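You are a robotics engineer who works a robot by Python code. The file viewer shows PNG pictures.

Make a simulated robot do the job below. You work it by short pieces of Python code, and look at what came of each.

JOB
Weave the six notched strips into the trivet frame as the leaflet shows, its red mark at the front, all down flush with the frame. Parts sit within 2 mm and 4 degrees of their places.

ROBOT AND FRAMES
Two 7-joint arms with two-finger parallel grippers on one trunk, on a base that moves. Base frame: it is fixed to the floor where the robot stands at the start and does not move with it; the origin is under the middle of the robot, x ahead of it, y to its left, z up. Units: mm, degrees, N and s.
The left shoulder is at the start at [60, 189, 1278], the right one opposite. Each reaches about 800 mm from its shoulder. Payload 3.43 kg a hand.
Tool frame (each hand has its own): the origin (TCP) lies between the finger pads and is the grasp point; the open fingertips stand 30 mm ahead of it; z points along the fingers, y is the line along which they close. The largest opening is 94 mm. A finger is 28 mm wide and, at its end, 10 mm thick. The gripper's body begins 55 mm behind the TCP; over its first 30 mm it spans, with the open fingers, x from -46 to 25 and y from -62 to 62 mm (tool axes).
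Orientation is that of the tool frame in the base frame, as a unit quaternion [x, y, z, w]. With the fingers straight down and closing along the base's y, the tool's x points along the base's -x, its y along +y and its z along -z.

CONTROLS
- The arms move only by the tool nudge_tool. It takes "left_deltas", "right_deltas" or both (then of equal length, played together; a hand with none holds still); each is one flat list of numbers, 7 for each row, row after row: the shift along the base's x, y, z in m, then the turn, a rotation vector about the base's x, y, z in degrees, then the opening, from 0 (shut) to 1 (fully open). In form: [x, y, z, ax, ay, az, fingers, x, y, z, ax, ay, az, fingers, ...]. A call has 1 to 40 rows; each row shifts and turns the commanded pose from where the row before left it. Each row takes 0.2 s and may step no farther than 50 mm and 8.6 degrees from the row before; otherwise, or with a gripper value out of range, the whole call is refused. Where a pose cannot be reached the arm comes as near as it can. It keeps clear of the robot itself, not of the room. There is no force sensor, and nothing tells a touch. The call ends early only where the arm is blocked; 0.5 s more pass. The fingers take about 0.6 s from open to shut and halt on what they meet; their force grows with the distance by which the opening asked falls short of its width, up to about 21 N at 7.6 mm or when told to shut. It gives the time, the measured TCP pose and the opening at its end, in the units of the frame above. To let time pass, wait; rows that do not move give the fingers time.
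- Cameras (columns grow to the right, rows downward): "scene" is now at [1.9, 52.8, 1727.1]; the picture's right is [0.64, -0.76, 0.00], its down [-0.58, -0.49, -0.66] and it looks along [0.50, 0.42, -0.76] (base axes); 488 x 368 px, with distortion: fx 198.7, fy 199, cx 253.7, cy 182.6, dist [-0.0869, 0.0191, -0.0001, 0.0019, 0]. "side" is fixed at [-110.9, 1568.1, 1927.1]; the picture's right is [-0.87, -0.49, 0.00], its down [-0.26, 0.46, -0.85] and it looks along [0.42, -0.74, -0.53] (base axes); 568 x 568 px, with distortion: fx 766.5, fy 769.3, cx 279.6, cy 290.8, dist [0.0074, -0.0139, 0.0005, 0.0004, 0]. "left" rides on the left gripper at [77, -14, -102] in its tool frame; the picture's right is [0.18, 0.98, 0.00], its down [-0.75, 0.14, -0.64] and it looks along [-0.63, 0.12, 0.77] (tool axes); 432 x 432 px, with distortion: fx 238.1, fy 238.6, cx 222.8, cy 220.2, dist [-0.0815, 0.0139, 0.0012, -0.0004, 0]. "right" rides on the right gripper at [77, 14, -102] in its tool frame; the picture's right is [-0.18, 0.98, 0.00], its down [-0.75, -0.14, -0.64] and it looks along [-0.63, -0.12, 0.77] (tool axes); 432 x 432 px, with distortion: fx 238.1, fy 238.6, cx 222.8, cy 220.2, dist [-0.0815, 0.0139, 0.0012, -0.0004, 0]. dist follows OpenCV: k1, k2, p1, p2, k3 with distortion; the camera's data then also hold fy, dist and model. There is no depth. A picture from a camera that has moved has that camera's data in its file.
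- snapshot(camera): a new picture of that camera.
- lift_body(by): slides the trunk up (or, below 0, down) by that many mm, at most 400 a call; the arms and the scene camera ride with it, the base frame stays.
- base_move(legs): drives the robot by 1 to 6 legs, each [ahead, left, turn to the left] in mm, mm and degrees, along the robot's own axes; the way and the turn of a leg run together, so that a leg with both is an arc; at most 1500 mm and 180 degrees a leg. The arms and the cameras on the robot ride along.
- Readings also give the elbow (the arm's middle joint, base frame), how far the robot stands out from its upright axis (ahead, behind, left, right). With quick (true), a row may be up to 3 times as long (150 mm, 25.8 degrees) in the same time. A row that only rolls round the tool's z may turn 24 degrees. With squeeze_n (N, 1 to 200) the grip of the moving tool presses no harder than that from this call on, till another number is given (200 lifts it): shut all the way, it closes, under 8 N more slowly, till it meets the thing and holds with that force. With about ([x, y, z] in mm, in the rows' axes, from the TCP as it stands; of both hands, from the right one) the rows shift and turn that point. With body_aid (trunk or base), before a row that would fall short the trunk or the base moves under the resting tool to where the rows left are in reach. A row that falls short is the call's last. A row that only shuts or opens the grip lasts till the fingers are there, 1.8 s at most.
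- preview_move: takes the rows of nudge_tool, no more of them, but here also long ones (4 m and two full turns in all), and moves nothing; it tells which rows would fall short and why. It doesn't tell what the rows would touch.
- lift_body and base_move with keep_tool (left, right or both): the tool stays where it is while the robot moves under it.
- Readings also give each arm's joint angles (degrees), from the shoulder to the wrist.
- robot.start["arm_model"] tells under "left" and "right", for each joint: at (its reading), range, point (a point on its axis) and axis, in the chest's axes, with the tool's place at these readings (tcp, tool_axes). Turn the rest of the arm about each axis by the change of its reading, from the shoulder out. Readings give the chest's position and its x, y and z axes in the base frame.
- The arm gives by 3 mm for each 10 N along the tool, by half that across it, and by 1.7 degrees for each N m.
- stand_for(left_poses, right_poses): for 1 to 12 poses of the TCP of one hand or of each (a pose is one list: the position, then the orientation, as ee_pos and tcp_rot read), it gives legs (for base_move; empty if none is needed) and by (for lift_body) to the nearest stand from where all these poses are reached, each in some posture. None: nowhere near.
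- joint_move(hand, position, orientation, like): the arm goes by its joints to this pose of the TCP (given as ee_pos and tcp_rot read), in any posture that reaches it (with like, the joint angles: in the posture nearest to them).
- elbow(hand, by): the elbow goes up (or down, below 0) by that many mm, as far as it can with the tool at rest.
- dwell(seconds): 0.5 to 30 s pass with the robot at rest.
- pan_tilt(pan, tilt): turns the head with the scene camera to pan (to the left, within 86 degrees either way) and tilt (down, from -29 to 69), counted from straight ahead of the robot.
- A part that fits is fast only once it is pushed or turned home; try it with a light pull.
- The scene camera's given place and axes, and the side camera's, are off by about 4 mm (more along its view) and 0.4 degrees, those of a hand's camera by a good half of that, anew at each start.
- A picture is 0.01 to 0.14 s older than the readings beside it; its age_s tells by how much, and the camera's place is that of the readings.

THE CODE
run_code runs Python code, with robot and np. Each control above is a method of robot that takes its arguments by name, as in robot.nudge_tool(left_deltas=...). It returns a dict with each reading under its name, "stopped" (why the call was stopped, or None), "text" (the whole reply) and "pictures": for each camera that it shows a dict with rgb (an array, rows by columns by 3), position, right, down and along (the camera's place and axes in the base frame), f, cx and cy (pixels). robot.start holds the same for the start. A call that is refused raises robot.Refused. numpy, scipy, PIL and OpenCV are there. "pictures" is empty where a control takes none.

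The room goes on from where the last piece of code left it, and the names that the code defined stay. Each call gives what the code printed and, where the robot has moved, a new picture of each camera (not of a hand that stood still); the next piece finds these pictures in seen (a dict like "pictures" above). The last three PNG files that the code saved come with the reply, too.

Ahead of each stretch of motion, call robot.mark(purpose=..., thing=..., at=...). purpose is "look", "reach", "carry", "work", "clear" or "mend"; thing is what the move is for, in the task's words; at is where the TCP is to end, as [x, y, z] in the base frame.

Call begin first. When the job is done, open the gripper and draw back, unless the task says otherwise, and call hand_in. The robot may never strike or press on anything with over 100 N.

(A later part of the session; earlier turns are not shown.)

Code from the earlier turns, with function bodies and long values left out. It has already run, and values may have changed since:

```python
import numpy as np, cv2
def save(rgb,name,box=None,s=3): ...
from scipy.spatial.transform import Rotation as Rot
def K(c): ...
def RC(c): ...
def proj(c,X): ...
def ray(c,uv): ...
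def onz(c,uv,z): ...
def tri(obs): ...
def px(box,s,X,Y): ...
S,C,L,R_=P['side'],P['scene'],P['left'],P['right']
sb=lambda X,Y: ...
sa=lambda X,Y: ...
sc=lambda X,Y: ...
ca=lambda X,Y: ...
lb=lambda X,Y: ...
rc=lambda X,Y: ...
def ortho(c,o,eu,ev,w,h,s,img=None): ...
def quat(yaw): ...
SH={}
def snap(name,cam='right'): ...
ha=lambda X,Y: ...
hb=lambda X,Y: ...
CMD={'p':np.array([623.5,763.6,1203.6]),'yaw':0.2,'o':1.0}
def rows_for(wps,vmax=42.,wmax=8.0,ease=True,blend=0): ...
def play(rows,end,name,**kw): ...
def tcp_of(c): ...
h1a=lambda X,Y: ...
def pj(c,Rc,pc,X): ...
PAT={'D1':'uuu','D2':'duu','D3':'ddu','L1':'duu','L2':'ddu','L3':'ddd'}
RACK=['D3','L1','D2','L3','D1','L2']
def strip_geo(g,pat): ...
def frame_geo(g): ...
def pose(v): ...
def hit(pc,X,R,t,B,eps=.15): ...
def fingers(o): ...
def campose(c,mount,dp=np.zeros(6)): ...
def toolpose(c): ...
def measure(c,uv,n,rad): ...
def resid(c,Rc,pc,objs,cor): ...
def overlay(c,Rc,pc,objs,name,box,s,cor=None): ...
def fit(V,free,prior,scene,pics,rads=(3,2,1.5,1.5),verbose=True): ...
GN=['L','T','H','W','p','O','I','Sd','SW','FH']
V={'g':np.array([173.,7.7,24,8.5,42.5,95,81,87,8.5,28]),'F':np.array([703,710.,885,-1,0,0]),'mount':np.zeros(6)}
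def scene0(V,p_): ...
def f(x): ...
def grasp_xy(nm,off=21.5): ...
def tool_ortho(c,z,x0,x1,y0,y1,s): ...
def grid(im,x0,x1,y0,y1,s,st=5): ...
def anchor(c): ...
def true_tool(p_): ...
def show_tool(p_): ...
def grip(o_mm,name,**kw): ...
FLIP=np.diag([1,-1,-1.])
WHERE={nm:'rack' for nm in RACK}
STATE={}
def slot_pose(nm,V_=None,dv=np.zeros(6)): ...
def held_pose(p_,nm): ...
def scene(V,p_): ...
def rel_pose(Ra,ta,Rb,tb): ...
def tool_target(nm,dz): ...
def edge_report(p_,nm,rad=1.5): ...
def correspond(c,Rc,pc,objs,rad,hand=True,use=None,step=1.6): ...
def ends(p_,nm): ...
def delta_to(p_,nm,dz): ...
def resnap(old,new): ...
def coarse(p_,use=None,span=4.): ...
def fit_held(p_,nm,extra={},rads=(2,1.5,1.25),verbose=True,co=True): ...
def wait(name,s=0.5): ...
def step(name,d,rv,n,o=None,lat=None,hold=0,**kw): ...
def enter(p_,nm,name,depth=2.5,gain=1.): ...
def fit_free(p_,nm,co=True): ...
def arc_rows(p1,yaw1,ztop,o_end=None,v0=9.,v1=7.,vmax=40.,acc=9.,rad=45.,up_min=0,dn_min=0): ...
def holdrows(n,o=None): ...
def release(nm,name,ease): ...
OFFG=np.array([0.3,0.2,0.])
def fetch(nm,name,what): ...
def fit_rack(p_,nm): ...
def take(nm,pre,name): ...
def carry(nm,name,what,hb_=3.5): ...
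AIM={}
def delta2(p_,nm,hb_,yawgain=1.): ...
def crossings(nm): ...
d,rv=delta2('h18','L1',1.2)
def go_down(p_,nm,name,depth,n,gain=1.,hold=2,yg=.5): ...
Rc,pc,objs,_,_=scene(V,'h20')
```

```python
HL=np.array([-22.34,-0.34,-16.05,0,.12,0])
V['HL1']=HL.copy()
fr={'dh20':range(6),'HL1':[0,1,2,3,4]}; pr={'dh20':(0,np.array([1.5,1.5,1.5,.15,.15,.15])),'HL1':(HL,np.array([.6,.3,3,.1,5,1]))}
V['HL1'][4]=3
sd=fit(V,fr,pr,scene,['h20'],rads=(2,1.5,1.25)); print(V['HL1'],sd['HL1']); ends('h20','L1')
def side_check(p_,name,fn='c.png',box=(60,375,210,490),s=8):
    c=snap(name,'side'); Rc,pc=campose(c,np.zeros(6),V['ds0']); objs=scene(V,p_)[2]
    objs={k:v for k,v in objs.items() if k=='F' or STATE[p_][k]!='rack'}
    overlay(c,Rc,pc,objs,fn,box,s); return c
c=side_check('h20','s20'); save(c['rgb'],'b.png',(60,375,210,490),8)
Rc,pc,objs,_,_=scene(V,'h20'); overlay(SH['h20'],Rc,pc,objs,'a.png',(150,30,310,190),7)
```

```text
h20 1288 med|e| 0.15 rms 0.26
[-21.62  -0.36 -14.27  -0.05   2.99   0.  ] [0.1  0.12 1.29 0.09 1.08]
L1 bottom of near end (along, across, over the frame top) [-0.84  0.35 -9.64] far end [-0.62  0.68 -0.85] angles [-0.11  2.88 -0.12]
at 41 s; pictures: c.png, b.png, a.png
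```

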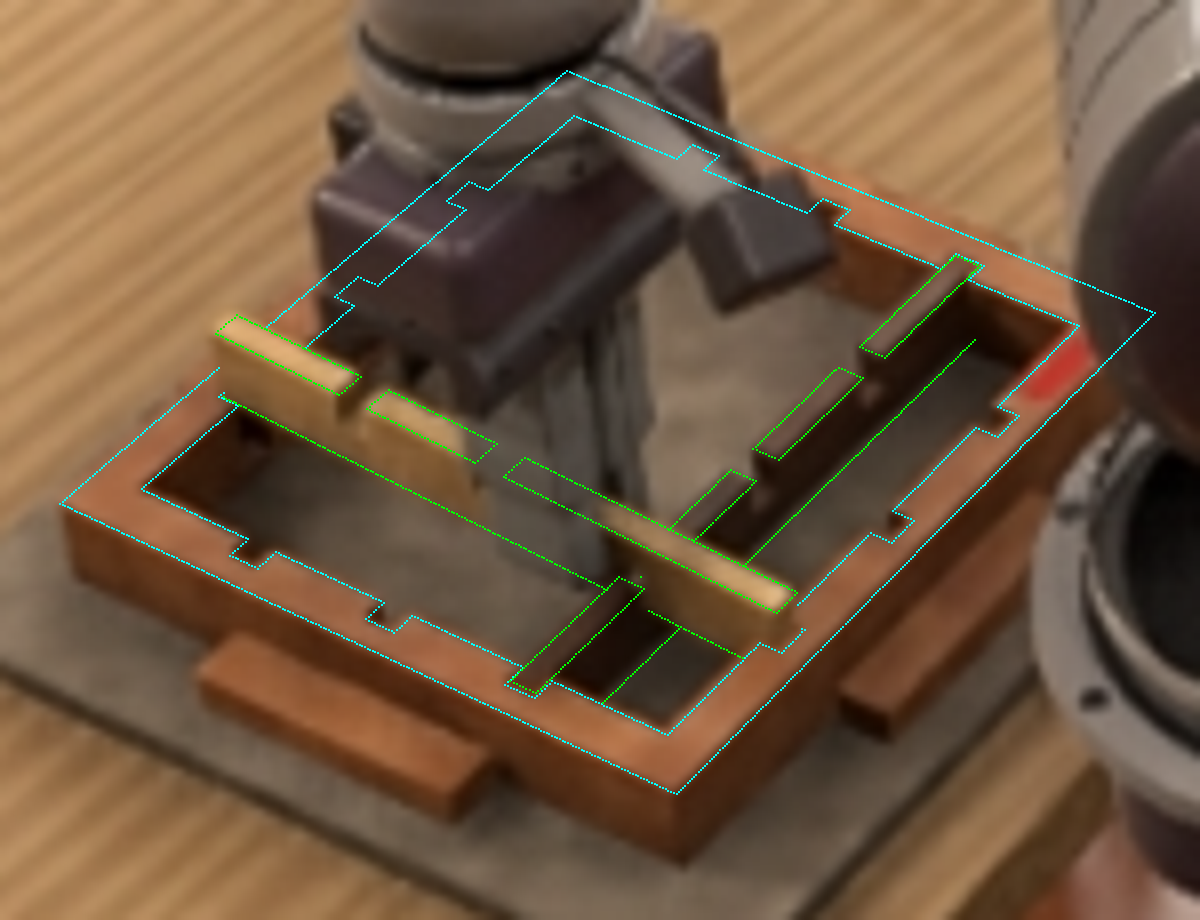

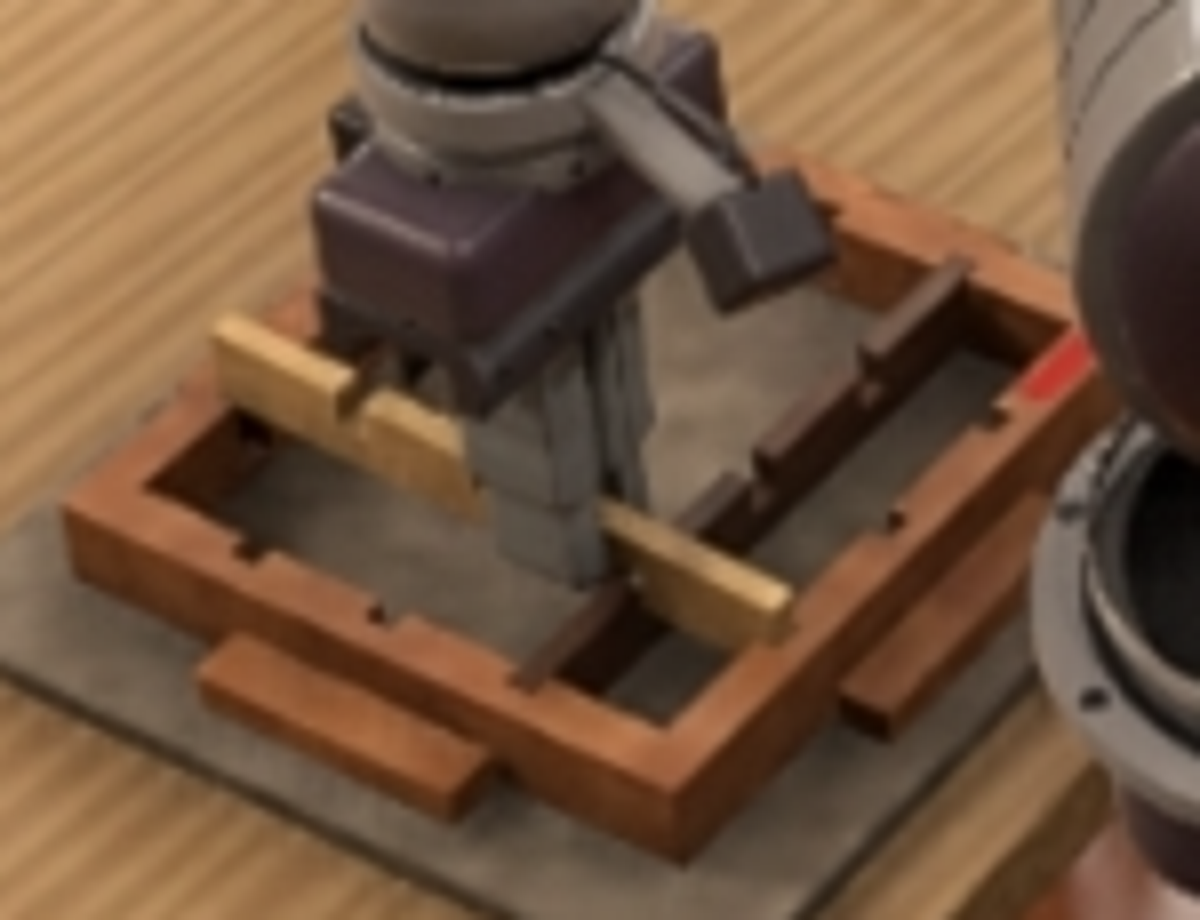

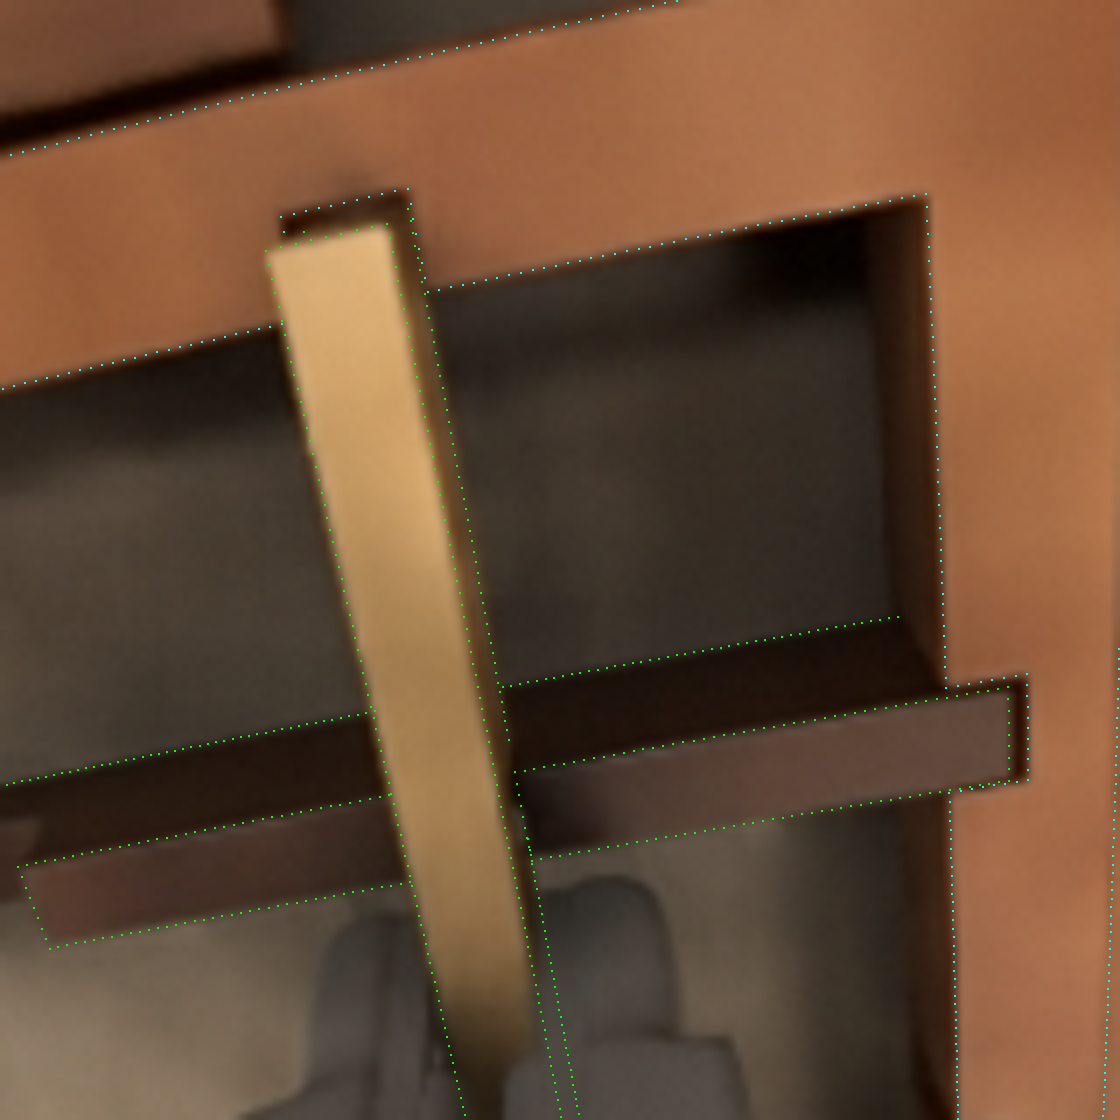

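```python
PAIR={}
HANDB=np.array([[[-16,-20,-60],[16,20,31]],[[-48,-64,-135],[27,64,-52]],[[20,-20,-150],[105,40,-80]],[[-50,-50,-330],[50,50,-130]]],float)
def scene(V,p_):
    g=dict(zip(GN,V['g'])); c=SH[p_]; hand=p_[0]!='s'; q=PAIR.get(p_,p_)
    Rc,pc=campose(c,V['mount'] if hand else np.zeros(6),V['d'+p_] if hand else V['ds0'])
    objs={'F':(*pose(V['F']),*frame_geo(g))}
    for nm,w in STATE[q].items():
        if w=='rack':
            if p_ in PAIR: continue
            v=V[nm].copy(); v[2]=V['zr'][0]; ps=pose(v)
        elif w=='held': ps=held_pose(q,nm)
        elif w=='in': ps=slot_pose(nm,V,V['I'+nm])
        else: continue
        objs[nm]=(*ps,*strip_geo(g,PAT[nm]))
    use=list(objs)
    if p_ in PAIR:
        objs['hand']=(*true_tool(q),np.zeros((0,2,3)),HANDB)
        objs['sh']=(np.eye(3),np.zeros(3),np.zeros((0,2,3)),np.array([[[270,845,1150],[400,975,1400]]],float))
    return Rc,pc,objs,use,hand
PAIR['s20']='h20'; ds_old=V['ds0'].copy(); Fold=V['F'].copy()
fr={'dh20':range(6),'HL1':[0,1,2,3,4],'ds0':[0,1,2],'ID1':[0,1]}; pr={'dh20':(0,np.array([1.5,1.5,1.5,.15,.15,.15])),'HL1':(HL,np.array([.6,.3,3,.1,5,1])),'ds0':(ds_old,np.array([1,1,1,1,1,1.]))}
sd=fit(V,fr,pr,scene,['h20','s20'],rads=(1.5,1.25)); print(V['HL1'],sd['HL1'],V['ds0']-ds_old,V['ID1']); ends('h20','L1')
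edge_report('h20','L1'); print(); edge_report('s20','L1')
Rc,pc,objs,_,_=scene(V,'s20'); overlay(SH['s20'],Rc,pc,objs,'c.png',(60,375,210,490),8)
save(SH['s20']['rgb'],'b.png',(76,405,116,440),25)
```

```text
h20 1288 med|e| 0.15 rms 0.26
s20 266 med|e| 0.09 rms 0.13
[-21.62  -0.36 -14.35  -0.05   2.84   0.  ] [0.08 0.1  0.39 0.08 0.29] [-0.84 -0.28 -0.38  0.    0.    0.  ] [-0.45 -0.3   0.    0.    0.    0.  ]
L1 bottom of near end (along, across, over the frame top) [-0.77  0.34 -9.5 ] far end [-0.57  0.69 -1.15] angles [-0.11  2.74 -0.12]
[[4.4, -3.9, 0.0], [87.5, -3.9, 0.0]] n 57 w 1.00 dy 0.06 sd 0.10 slope -0.03
[[4.4, 3.9, 0.0], [87.5, 3.9, 0.0]] n 57 w 1.00 dy -0.00 sd 0.09 slope -0.03
[[87.5, -3.9, 0.0], [87.5, 3.9, 0.0]] n 9 w 1.00 dx 0.02 sd 0.08 slope -0.02
[[47.5, -3.9, -21.4], [87.5, -3.9, -21.4]] n 47 w 0.70 dy -0.14 sd 0.15 slope -0.27
[[-87.5, -3.9, -21.4], [38.6, -3.9, -21.4]] n 1 w 0.05 dy -0.08 sd 0.00 slope 0.00

[[4.4, -3.9, 0.0], [87.5, -3.9, 0.0]] n 13 w 1.00 dy -0.18 sd 0.13 slope -0.51
[[4.4, 3.9, 0.0], [87.5, 3.9, 0.0]] n 13 w 1.00 dy 0.33 sd 0.19 slope 0.27
[[87.5, -3.9, 0.0], [87.5, 3.9, 0.0]] n 1 w 1.00 dx 0.36 sd 0.00 slope 0.00
[[47.5, -3.9, -21.4], [87.5, -3.9, -21.4]] n 8 w 0.71 dy -0.03 sd 0.95 slope -2.05
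[[-87.5, -3.9, -21.4], [38.6, -3.9, -21.4]] n 22 w 0.65 dy -0.01 sd 0.50 slope 0.72
at 41 s; pictures: c.png, b.png
```

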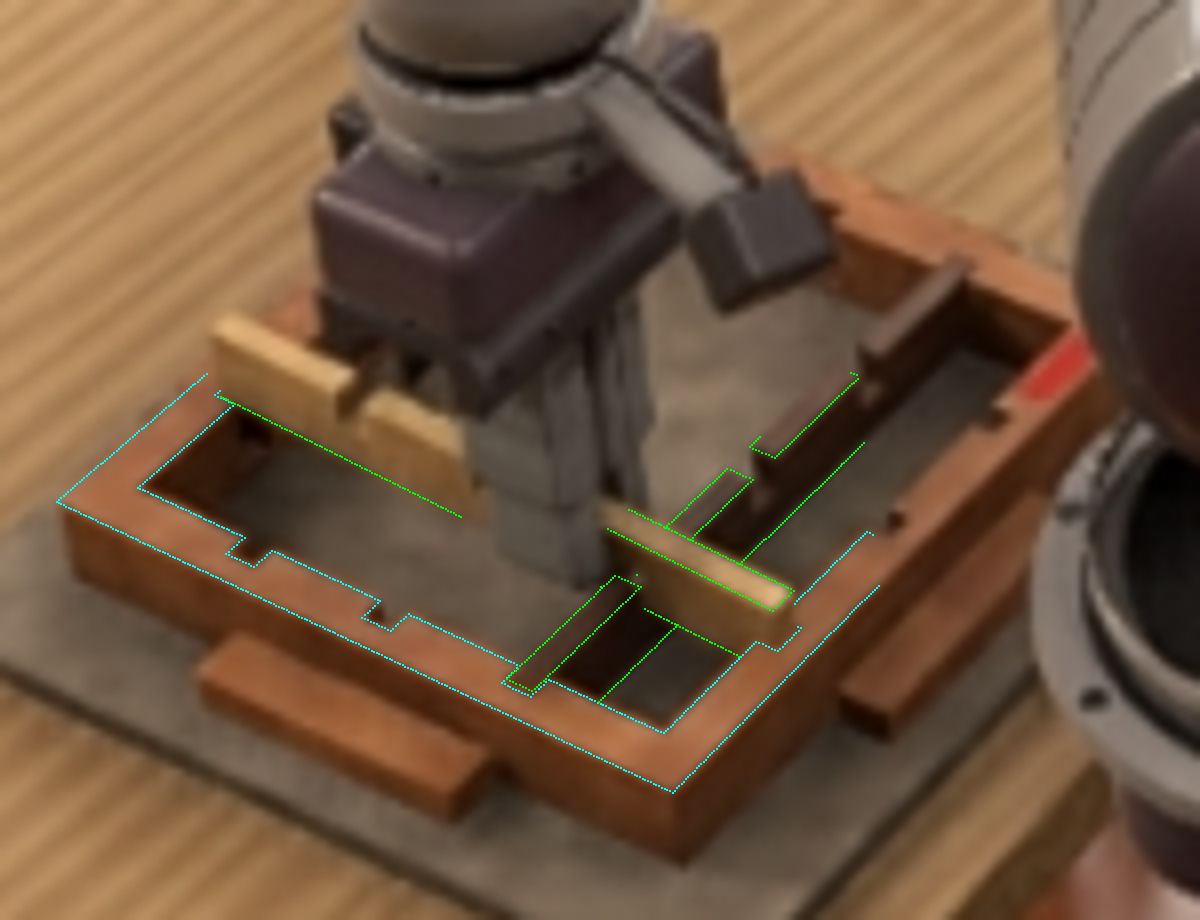

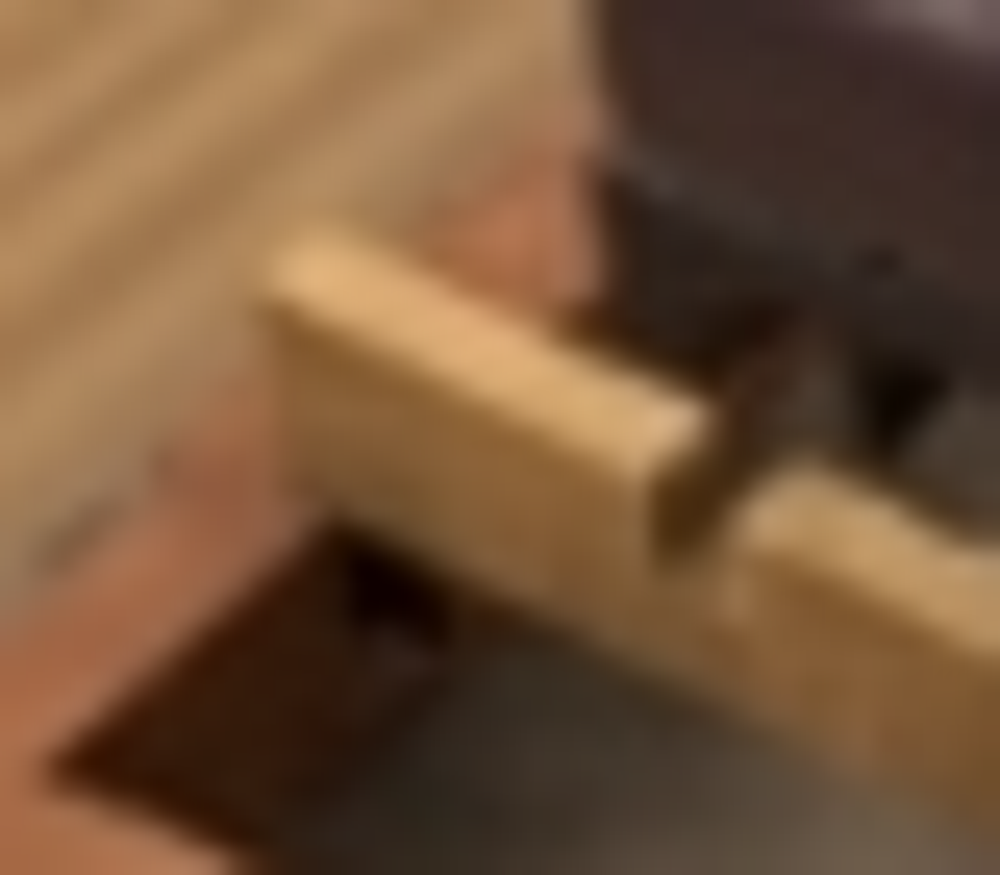

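```python
HANDB=np.array([[[-17,-22,-60],[17,22,31]],[[-36,-50,-135],[27,50,-56]],[[20,-20,-150],[105,40,-80]],[[-45,-45,-330],[45,45,-130]]],float)
fr={'dh20':range(6),'HL1':[0,1,2,3,4],'ds0':[0,1,2,5],'ID1':[0,1]}; pr={'dh20':(0,np.array([1.5,1.5,1.5,.15,.15,.15])),'HL1':(HL,np.array([.6,.3,3,.3,5,1])),'ds0':(ds_old,np.array([1,1,1,1,1,.05]))}
sd=fit(V,fr,pr,scene,['h20','s20'],rads=(1.5,1.25)); print(V['HL1'],sd['HL1'],V['ds0']-ds_old,V['ID1']); ends('h20','L1')
edge_report('s20','L1'); edge_report('s20','F')
Rc,pc,objs,_,_=scene(V,'s20'); overlay(SH['s20'],Rc,pc,objs,'c.png',(66,405,126,455),20)
save(S['rgb'],'a.png',(76,405,116,440),25)
```

```text
h20 1288 med|e| 0.15 rms 0.26
s20 290 med|e| 0.09 rms 0.14
[-21.61  -0.32 -14.29  -0.09   2.89   0.  ] [0.08 0.12 0.34 0.1  0.25] [-0.47  0.06 -0.4   0.    0.   -0.03] [-0.45 -0.3   0.    0.    0.    0.  ]
L1 bottom of near end (along, across, over the frame top) [-0.79  0.32 -9.52] far end [-0.58  0.79 -1.02] angles [-0.16  2.78 -0.12]
[[4.4, -3.9, 0.0], [87.5, -3.9, 0.0]] n 13 w 1.00 dy -0.19 sd 0.12 slope -0.46
[[4.4, 3.9, 0.0], [87.5, 3.9, 0.0]] n 13 w 1.00 dy 0.34 sd 0.19 slope 0.31
[[87.5, -3.9, 0.0], [87.5, 3.9, 0.0]] n 1 w 1.00 dx 0.36 sd 0.00 slope 0.00
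[[-38.6, -3.9, 0.0], [-4.4, -3.9, 0.0]] n 6 w 1.00 dy -0.32 sd 0.22 slope 0.24
[[-38.6, 3.9, 0.0], [-4.4, 3.9, 0.0]] n 4 w 1.00 dy 0.33 sd 0.26 slope 0.00
[[-38.6, -3.9, 0.0], [-38.6, 3.9, 0.0]] n 1 w 1.00 dx -0.88 sd 0.00 slope 0.00
[[-87.5, -3.9, 0.0], [-47.5, -3.9, 0.0]] n 9 w 1.00 dy -0.04 sd 0.09 slope -0.42
[[-87.5, 3.9, 0.0], [-47.5, 3.9, 0.0]] n 6 w 1.00 dy 0.31 sd 0.31 slope 1.34
[[-87.5, -3.9, 0.0], [-87.5, 3.9, 0.0]] n 1 w 0.92 dx -1.29 sd 0.00 slope 0.00
[[-47.5, -3.9, 0.0], [-47.5, 3.9, 0.0]] n 1 w 1.00 dx -0.08 sd 0.00 slope 0.00
[[47.5, -3.9, -21.4], [87.5, -3.9, -21.4]] n 8 w 0.71 dy -0.03 sd 0.94 slope -2.03
[[-87.5, -3.9, -21.4], [38.6, -3.9, -21.4]] n 20 w 0.69 dy -0.10 sd 0.34 slope 0.91
[[95.8, -95.8, 0.0], [95.8, 95.8, 0.0]] n 14 w 0.21 dx -0.96 sd 1.52 slope 0.93
[[82.1, 47.5, 0.0], [82.1, 82.1, 0.0]] n 8 w 1.00 dx -0.21 sd 0.11 slope 0.23
[[95.8, 95.8, 0.0], [-95.8, 95.8, 0.0]] n 51 w 1.00 dy 0.17 sd 0.20 slope 0.07
[[82.1, 82.1, 0.0], [47.5, 82.1, 0.0]] n 7 w 1.00 dy -0.47 sd 0.29 slope 0.15
[[38.6, 82.1, 0.0], [4.4, 82.1, 0.0]] n 8 w 0.88 dy -0.34 sd 0.20 slope 0.61
[[-4.4, 82.1, 0.0], [-38.6, 82.1, 0.0]] n 8 w 1.00 dy -0.14 sd 0.16 slope 0.11
[[-47.5, 82.1, 0.0], [-82.1, 82.1, 0.0]] n 8 w 1.00 dy -0.52 sd 0.18 slope -0.14
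[[47.5, 82.1, 0.0], [47.5, 88.6, 0.0]] n 1 w 1.00 dx -0.15 sd 0.00 slope 0.00
[[38.6, 82.1, 0.0], [38.6, 88.6, 0.0]] n 1 w 1.00 dx 0.50 sd 0.00 slope 0.00
[[47.5, 88.6, 0.0], [38.6, 88.6, 0.0]] n 1 w 1.00 dy -0.27 sd 0.00 slope 0.00
[[4.4, 82.1, 0.0], [4.4, 88.6, 0.0]] n 1 w 1.00 dx 0.14 sd 0.00 slope 0.00
[[-4.4, 82.1, 0.0], [-4.4, 88.6, 0.0]] n 1 w 1.00 dx 0.47 sd 0.00 slope 0.00
[[4.4, 88.6, 0.0], [-4.4, 88.6, 0.0]] n 1 w 1.00 dy 0.13 sd 0.00 slope 0.00
[[-38.6, 82.1, 0.0], [-38.6, 88.6, 0.0]] n 1 w 1.00 dx 0.10 sd 0.00 slope 0.00
[[-47.5, 82.1, 0.0], [-47.5, 88.6, 0.0]] n 1 w 1.00 dx -0.53 sd 0.00 slope 0.00
[[-38.6, 88.6, 0.0], [-47.5, 88.6, 0.0]] n 1 w 1.00 dy -0.16 sd 0.00 slope 0.00
[[-95.8, 95.8, 0.0], [-95.8, -95.8, 0.0]] n 21 w 1.00 dx -0.16 sd 0.10 slope -0.07
[[-82.1, 82.1, 0.0], [-82.1, 47.5, 0.0]] n 8 w 1.00 dx 0.29 sd 0.12 slope 0.10
[[-82.1, 38.6, 0.0], [-82.1, 4.4, 0.0]] n 7 w 0.97 dx 0.22 sd 0.53 slope -2.39
[[-82.1, 47.5, 0.0], [-88.6, 47.5, 0.0]] n 1 w 0.78 dy 0.17 sd 0.00 slope 0.00
[[-88.6, 47.5, 0.0], [-88.6, 38.6, 0.0]] n 1 w 1.00 dx 0.10 sd 0.00 slope 0.00
at 41 s; pictures: c.png, a.png
```

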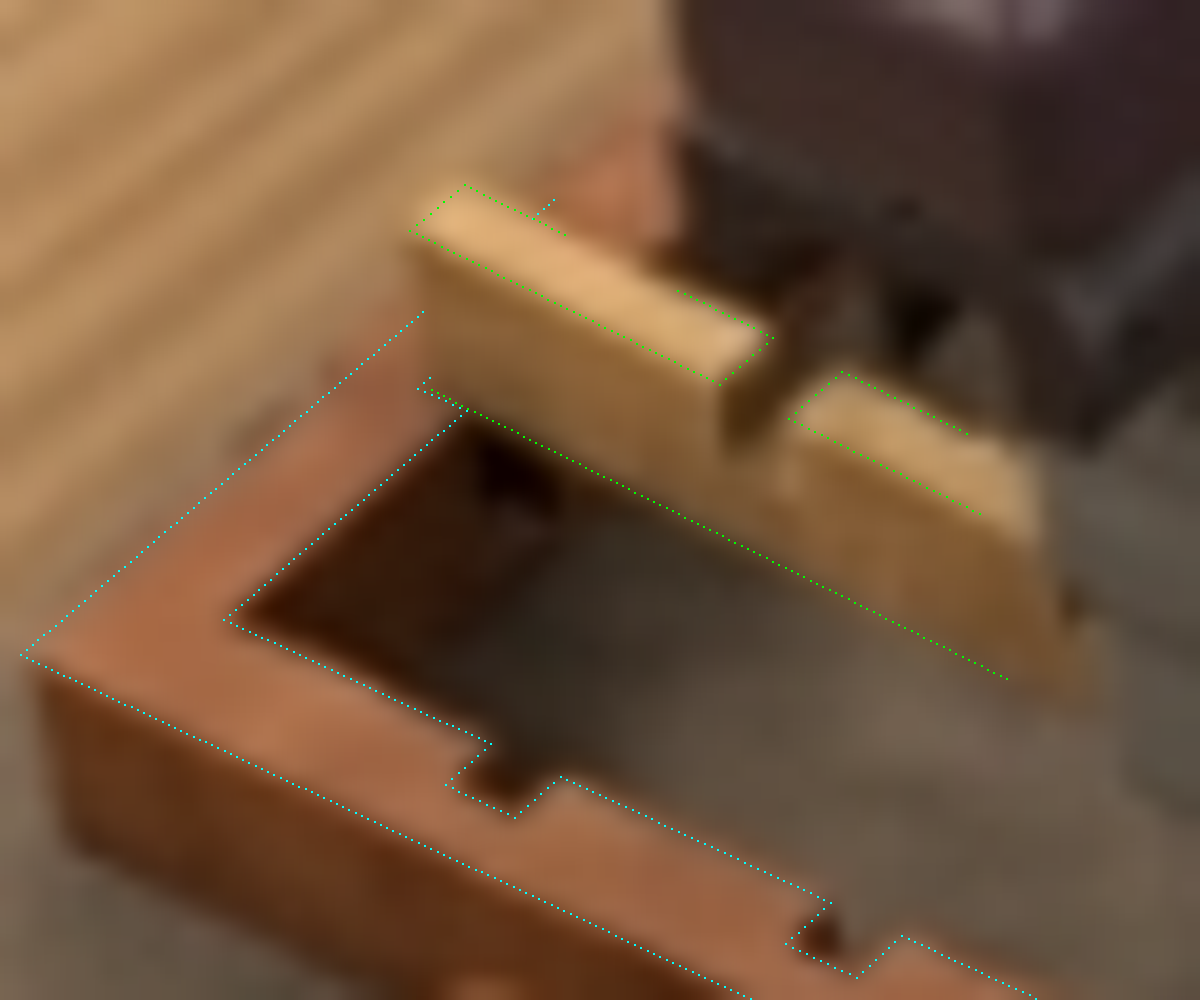

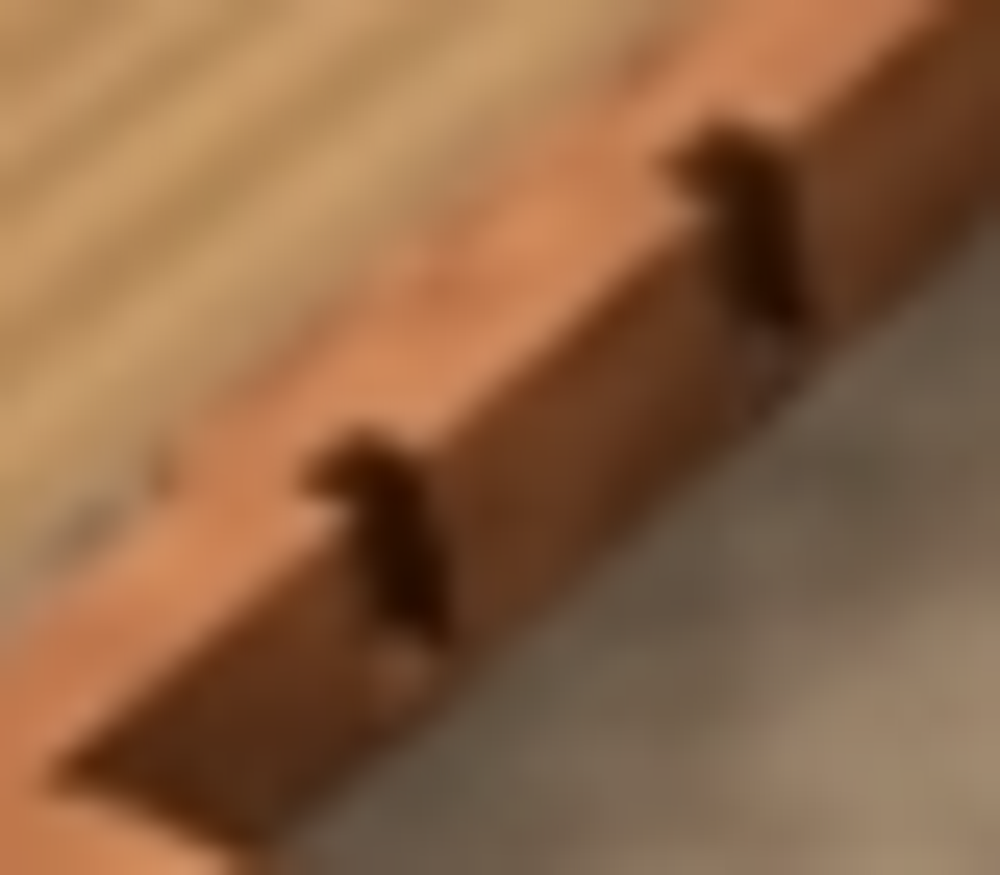

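```python
robot.mark(purpose="mend",thing="ease the light strip's far end into its slot",at=[685,752.8,914])
r=step('h21',np.array([-.4,.6,0]),np.array([0,0,.36]),2,hold=3)
HL2=V['HL1'].copy(); HL2[3]=0
def fit_both(p_,nm,h,sdh=(.4,.2,1,.1,1,1),rads=(1.5,1.25)):
    s='s'+p_[1:]; snap(s,'side'); PAIR[s]=p_; V['H'+nm]=h.copy(); coarse(p_)
    ins=[k for k,w in STATE[p_].items() if w=='in']
    fr={'d'+p_:range(6),'H'+nm:[0,1,2,3,4],'ds0':[0,1,2],**{'I'+k:[0,1] for k in ins}}
    pr={'d'+p_:(0,np.array([1.5,1.5,1.5,.15,.15,.15])),'H'+nm:(h,np.array(sdh)),'ds0':(V['ds0'].copy(),np.ones(6)),**{'I'+k:(V['I'+k].copy(),.3*np.ones(6)) for k in ins}}
    sd=fit(V,fr,pr,scene,[p_,s],rads=rads); print('held',V['H'+nm],{k:V['I'+k][:2] for k in ins}); show_tool(p_); return ends(p_,nm)
fit_both('h21','L1',HL2)
save(SH['s21']['rgb'],'b.png',(76,405,116,440),25)
```

```text
h21 stopped None t 41.8 cmd [683.61, 753.86, 914.27, -0.56] read [684.3, 752.1, 914.4] open 7.0 fromcam [685.16, 753.07, 914.26] [-0.61, 0.1, -0.06]
h21 1277 med|e| 0.15 rms 0.25
s21 287 med|e| 0.08 rms 0.13
held [-21.6   -0.36 -14.24  -0.09   3.24   0.  ] {'D1': array([-0.46, -0.33])}
h21 true [685.24 752.61 914.62] [-0.62  0.09 -0.07] cmd [683.61 753.86 914.27  -0.56   0.  ] read [684.3, 752.1, 914.4]
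L1 bottom of near end (along, across, over the frame top) [ -0.91   0.42 -10.47] far end [-0.61 -0.12 -0.35] angles [ 0.18  3.32 -0.09]
at 42 s; pictures: scene, side, b.png
```

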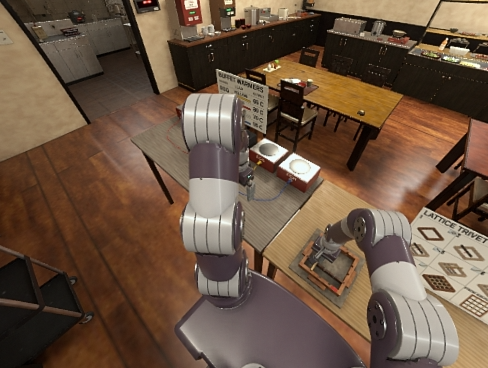

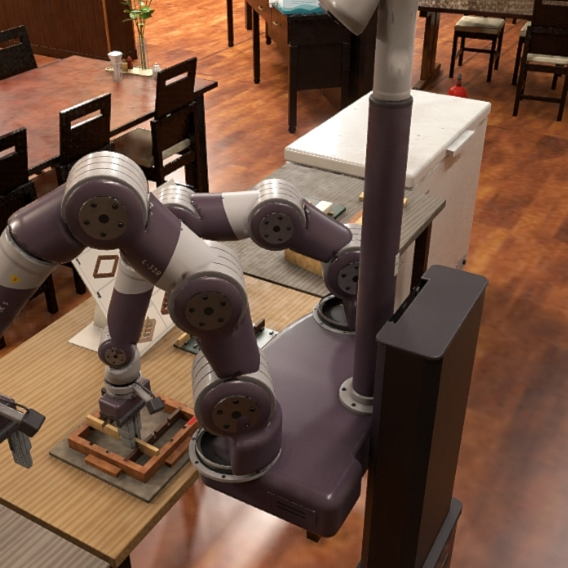

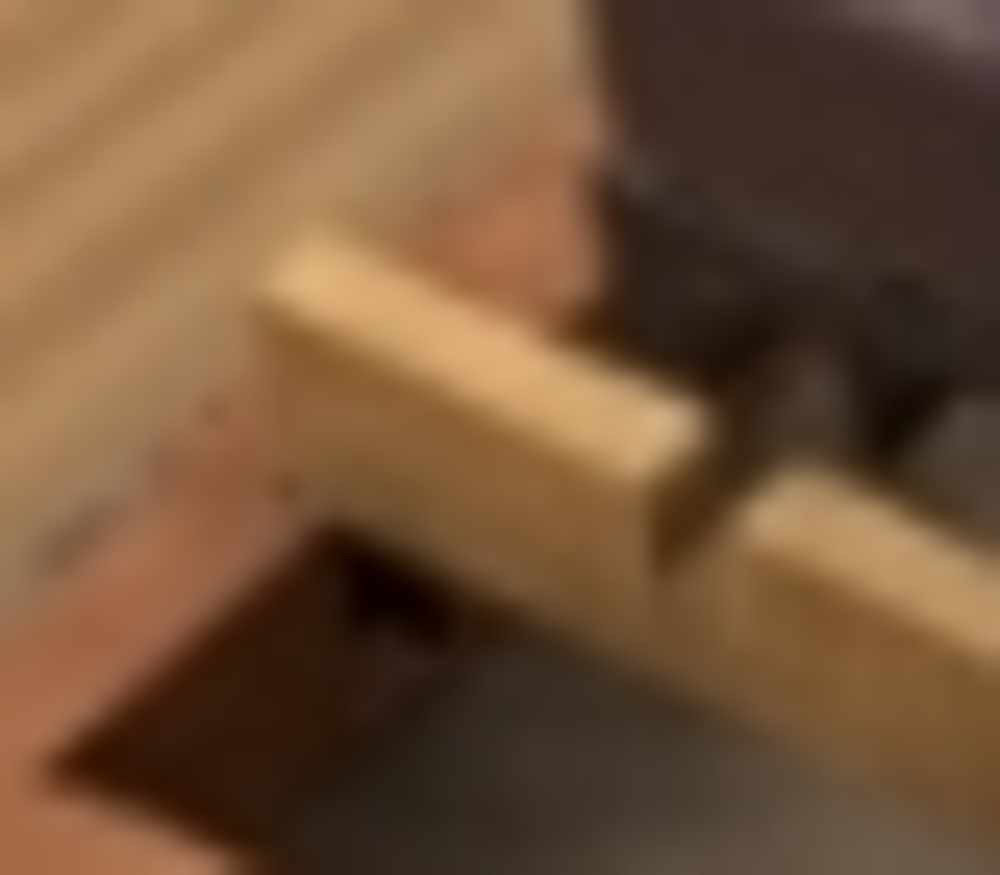

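```python
def end_report(p_,nm,rad=1.5):
    Rc,pc,objs,_,hand=scene(V,p_); cor=correspond(SH[p_],Rc,pc,objs,rad,hand,[nm],step=.5)
    if nm not in cor: return
    idx,fr,uv,n,w=cor[nm]; R,t,E,B=objs[nm]
    Xl=E[idx,0]+(E[idx,1]-E[idx,0])*fr[:,None]; X=Xl@R.T+t; e=((uv-pj(SH[p_],Rc,pc,X))*n).sum(1); out=[]
    for i in np.unique(idx):
        k=idx==i; d=E[i,1]-E[i,0]
        if abs(d[0])>1e-6: continue
        J=((pj(SH[p_],Rc,pc,X[k]+R[:,0]*.1)-pj(SH[p_],Rc,pc,X[k]))*n[k]).sum(1)/.1; out.append('%.1f:%+.2f(%d)'%(E[i,0,0],np.median(e[k]/J),k.sum()))
    print(p_,nm,sorted(out,key=lambda s:float(s.split(':')[0])))
dsn=V['ds0'].copy(); V['ds0']=ds_old.copy()
for p_ in('h1','h2','h3','h16','s0'):
    for nm in RACK: end_report(p_,nm)
V['ds0']=dsn
for p_ in('h18','h21','s21'):
    for nm in('L1','D1'): end_report(p_,nm)
save(SH['h19']['rgb'],'a.png',(175,45,235,95),18); save(SH['h21']['rgb'],'b.png',(175,45,235,95),18)
```

```text
h1 L1 ['-87.5:-0.74(3)', '4.4:+0.06(5)', '87.5:+0.15(7)']
h1 D2 ['-87.5:-0.07(4)', '-47.5:+0.05(4)', '-38.6:+0.40(4)', '-4.4:+0.35(5)', '4.4:+1.03(5)', '87.5:-0.10(8)']
h1 L3 ['-87.5:-0.12(4)', '87.5:+0.03(9)']
h1 D1 ['-87.5:-0.23(4)', '-47.5:-0.06(5)', '-38.6:-1.56(5)', '-4.4:+0.42(6)', '4.4:+0.50(7)', '38.6:-0.03(8)', '47.5:+0.50(8)', '87.5:-0.04(9)']
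h1 L2 ['-87.5:-0.20(5)', '-47.5:+0.27(5)', '-38.6:-0.76(6)', '87.5:+0.01(10)']
h2 D3 ['-47.5:-0.87(7)', '-38.6:+0.02(7)']
h2 L1 ['-38.6:-0.06(4)', '-4.4:+0.31(9)', '4.4:+0.03(10)', '87.5:+0.26(14)']
h2 D2 ['-4.4:+0.15(11)', '4.4:+0.02(11)', '87.5:-0.05(17)']
h2 L3 ['87.5:-0.02(20)']
h2 D1 ['-47.5:-0.16(6)', '-38.6:+0.41(8)', '-4.4:+0.08(14)', '4.4:-0.08(14)', '38.6:-0.08(17)', '47.5:+0.28(18)', '87.5:-0.05(22)']
h2 L2 ['87.5:-0.01(23)']
h3 D3 []
h3 L1 ['-4.4:-0.01(11)', '4.4:-0.01(11)']
h3 D2 ['-4.4:+0.45(9)', '4.4:+0.38(13)', '87.5:-0.03(20)']
h3 L3 ['87.5:+0.01(25)']
h3 D1 ['-4.4:-0.02(14)', '4.4:-0.17(18)', '38.6:-0.02(22)', '47.5:+0.16(23)', '87.5:-0.01(29)']
h3 L2 ['87.5:+0.02(31)']
h16 D3 ['87.5:+0.05(20)']
h16 L1 ['-4.4:+0.00(17)', '4.4:-0.10(18)', '87.5:+0.00(29)']
h16 D2 ['87.5:-0.01(30)']
h16 L3 ['87.5:+0.01(31)']
s0 D3 ['-87.5:+1.67(1)', '-47.5:-1.07(1)', '-38.6:+2.16(1)', '87.5:-0.23(1)']
s0 L1 ['-87.5:-1.25(1)', '-47.5:+0.84(1)', '-38.6:-1.87(1)', '-4.4:+0.28(1)', '4.4:-0.34(1)', '87.5:+0.38(1)']
s0 D2 ['-87.5:+2.21(1)', '-47.5:-0.54(1)', '-38.6:+3.17(1)', '-4.4:+0.66(1)', '4.4:-2.23(1)', '87.5:-0.25(1)']
s0 L3 ['-87.5:-1.60(1)', '87.5:+1.18(1)']
s0 D1 ['-87.5:+4.97(1)', '-47.5:+0.48(1)', '-4.4:-0.29(1)', '4.4:-0.81(1)', '38.6:+0.09(1)', '47.5:-0.96(1)', '87.5:+0.39(1)']
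s0 L2 ['-87.5:-0.48(1)', '-47.5:+0.35(1)', '-38.6:-1.48(1)', '87.5:+0.62(1)']
h18 L1 ['87.5:+0.08(5)']
h18 D1 ['-87.5:-1.00(17)', '-47.5:+0.03(17)', '-38.6:-0.02(16)', '-4.4:-0.03(17)', '4.4:-0.07(12)', '47.5:-0.06(12)', '87.5:+0.14(19)']
h21 L1 ['87.5:+0.00(29)']
h21 D1 ['-87.5:-1.06(18)', '-47.5:-0.02(18)', '-38.6:-0.04(18)', '-4.4:-0.06(18)', '4.4:+0.05(11)', '47.5:+0.16(8)', '87.5:+0.06(20)']
s21 L1 ['-87.5:-0.44(1)', '-47.5:+0.45(1)', '-38.6:-0.77(1)', '87.5:-0.24(1)']
s21 D1 ['-4.4:-0.61(1)', '4.4:+0.87(1)', '47.5:+0.04(1)', '87.5:+1.39(1)']
at 42 s; pictures: a.png, b.png
```

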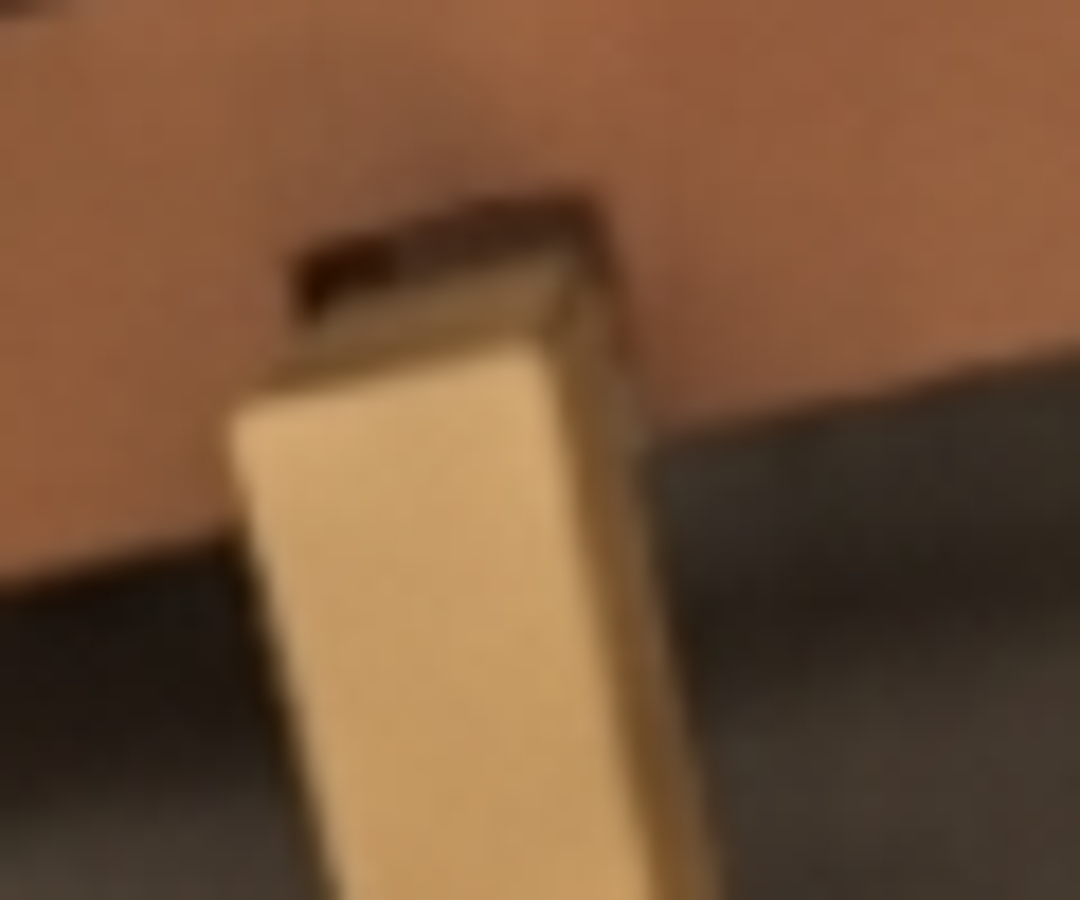

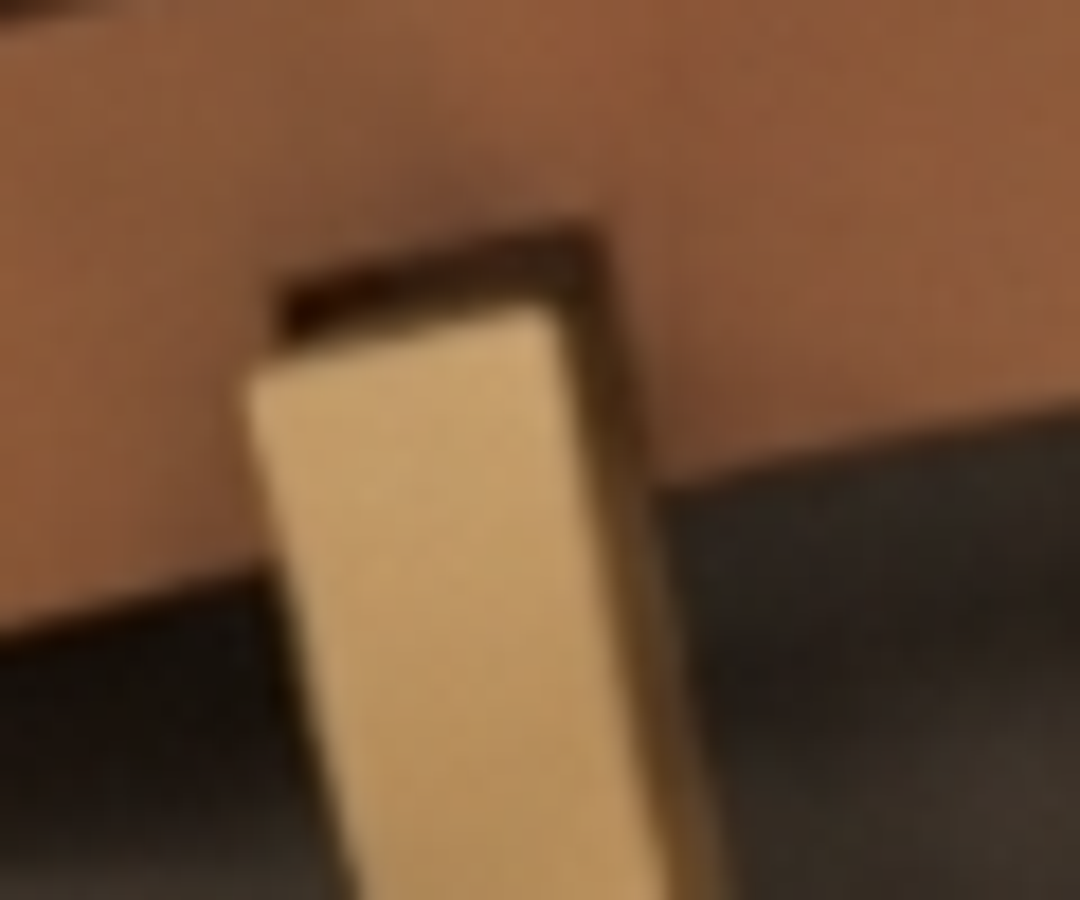

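```python
r=step('h22',np.array([-.9,-.4,0]),np.array([0,0,-.26]),2,hold=3)
HL2=V['HL1'].copy(); HL2[3]=0
fit_both('h22','L1',HL2)
save(SH['s22']['rgb'],'b.png',(76,405,116,440),25)
```

```text
h22 stopped None t 42.9 cmd [682.71, 753.46, 914.27, -0.82] read [682.3, 753.0, 916.1] open 7.0 fromcam [683.81, 753.56, 914.67] [-0.6, 0.38, 0.02]
h22 1216 med|e| 0.14 rms 0.26
s22 287 med|e| 0.08 rms 0.15
held [-21.6   -0.38 -14.05  -0.05   3.37   0.  ] {'D1': array([-0.49, -0.3 ])}
h22 true [684.34 752.93 914.63] [-0.74  0.36  0.14] cmd [682.71 753.46 914.27  -0.82   0.  ] read [682.3, 753.0, 916.1]
L1 bottom of near end (along, across, over the frame top) [  0.1   -0.17 -10.22] far end [ 0.38 -0.4  -0.36] angles [ 0.07  3.23 -0.35]
at 43 s; pictures: scene, side, b.png
```

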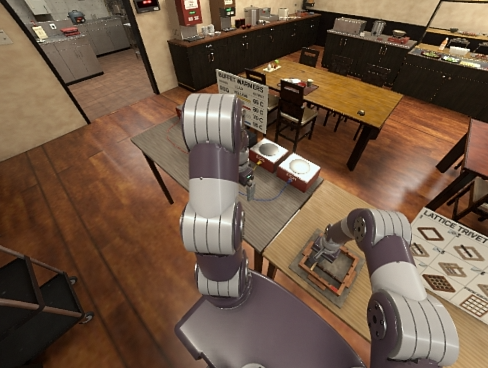

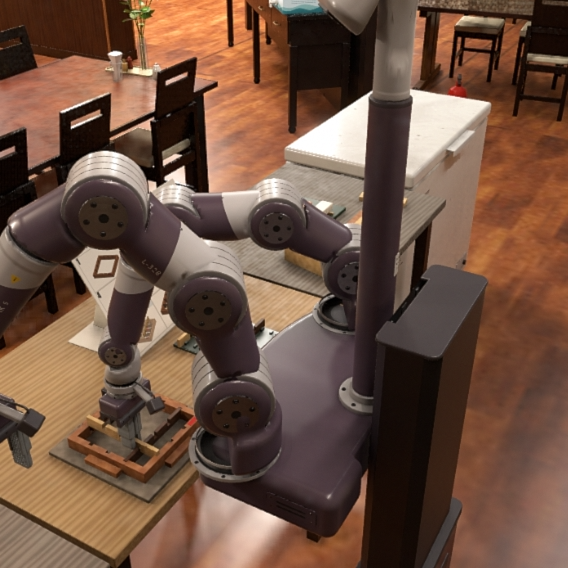

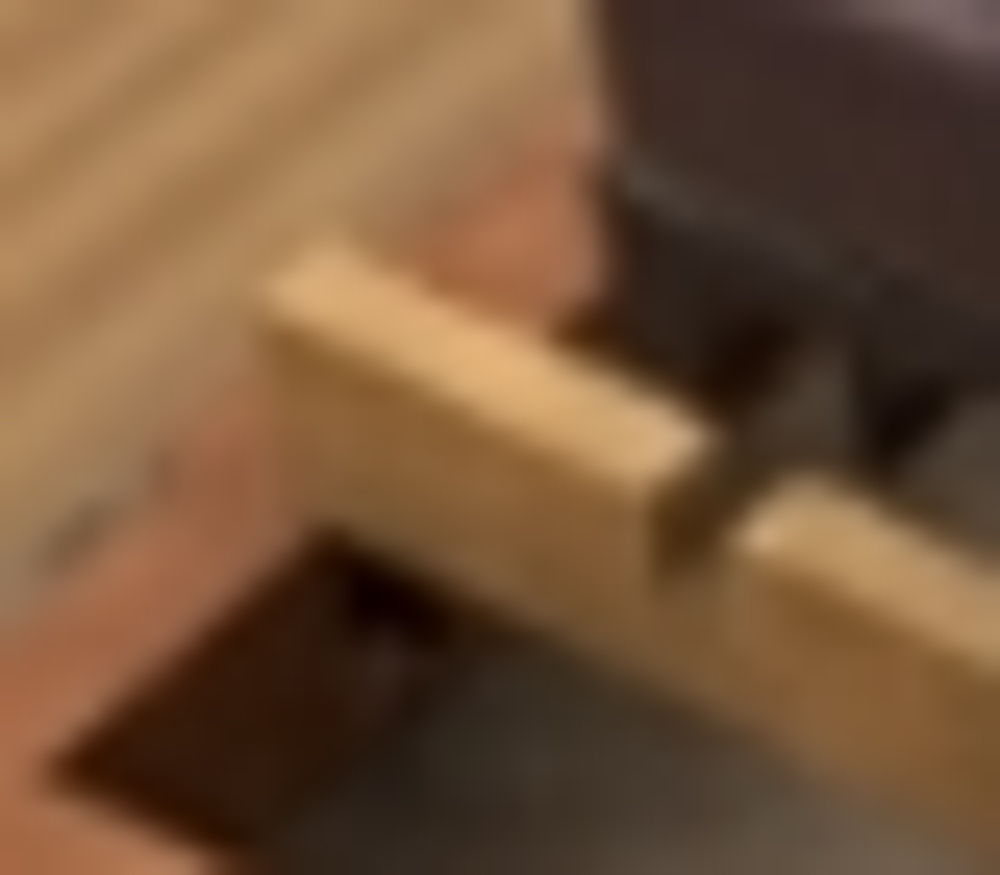

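```python
TILT=np.zeros(3)
def tip_rows(p_,nm,ang,n,pivot_x=87.5):
    Rh,th=held_pose(p_,nm); Rt,p0=true_tool(p_); piv=Rh@np.array([pivot_x,0,-V['g'][2]])+th
    ax=slot_pose(nm)[0][:,1]*-1; rv=ax*ang; d=Rot.from_rotvec(rv,degrees=True).apply(p0-piv)-(p0-piv)
    return [*(d/n/1e3),*(rv/n),CMD['o']]*n,d,rv
rt,d,rv=tip_rows('h22','L1',1.2,2); print(d,rv); TILT+=rv
d0=np.array([0.1,-.4,0]); rows=[*(d0/1e3),0,0,-.1,0]+holdrows(2)+rt+holdrows(3)
r=play([float(x) for x in rows],np.r_[CMD['p']+d+d0,CMD['yaw']-.1,0],'h23')
HL2=V['HL1'].copy(); HL2[3]=0
fit_both('h23','L1',HL2,rads=(2,1.5,1.25))
save(SH['s23']['rgb'],'b.png',(76,405,116,440),25)
```

```text
[ 0.83 -0.01 -1.36] [ 0.02  1.2  -0.  ]
h23 stopped None t 44.7 cmd [683.64, 753.04, 912.91, -0.92] read [683.1, 752.6, 913.8] open 7.0 fromcam [684.33, 752.68, 911.77] [-0.74, 0.37, 1.16]
h23 1236 med|e| 0.14 rms 0.25
s23 293 med|e| 0.10 rms 0.14
held [-21.61  -0.37 -14.04  -0.05   3.2    0.  ] {'D1': array([-0.42, -0.32])}
h23 true [684.92 752.35 912.64] [-0.87  0.34  1.26] cmd [683.64 753.04 912.91  -0.92   0.  ] read [683.1, 752.6, 913.8]
L1 bottom of near end (along, across, over the frame top) [  0.35   0.29 -10.67] far end [ 0.45  0.43 -4.75] angles [-0.05  1.94 -0.32]
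at 45 s; pictures: scene, side, b.png
```

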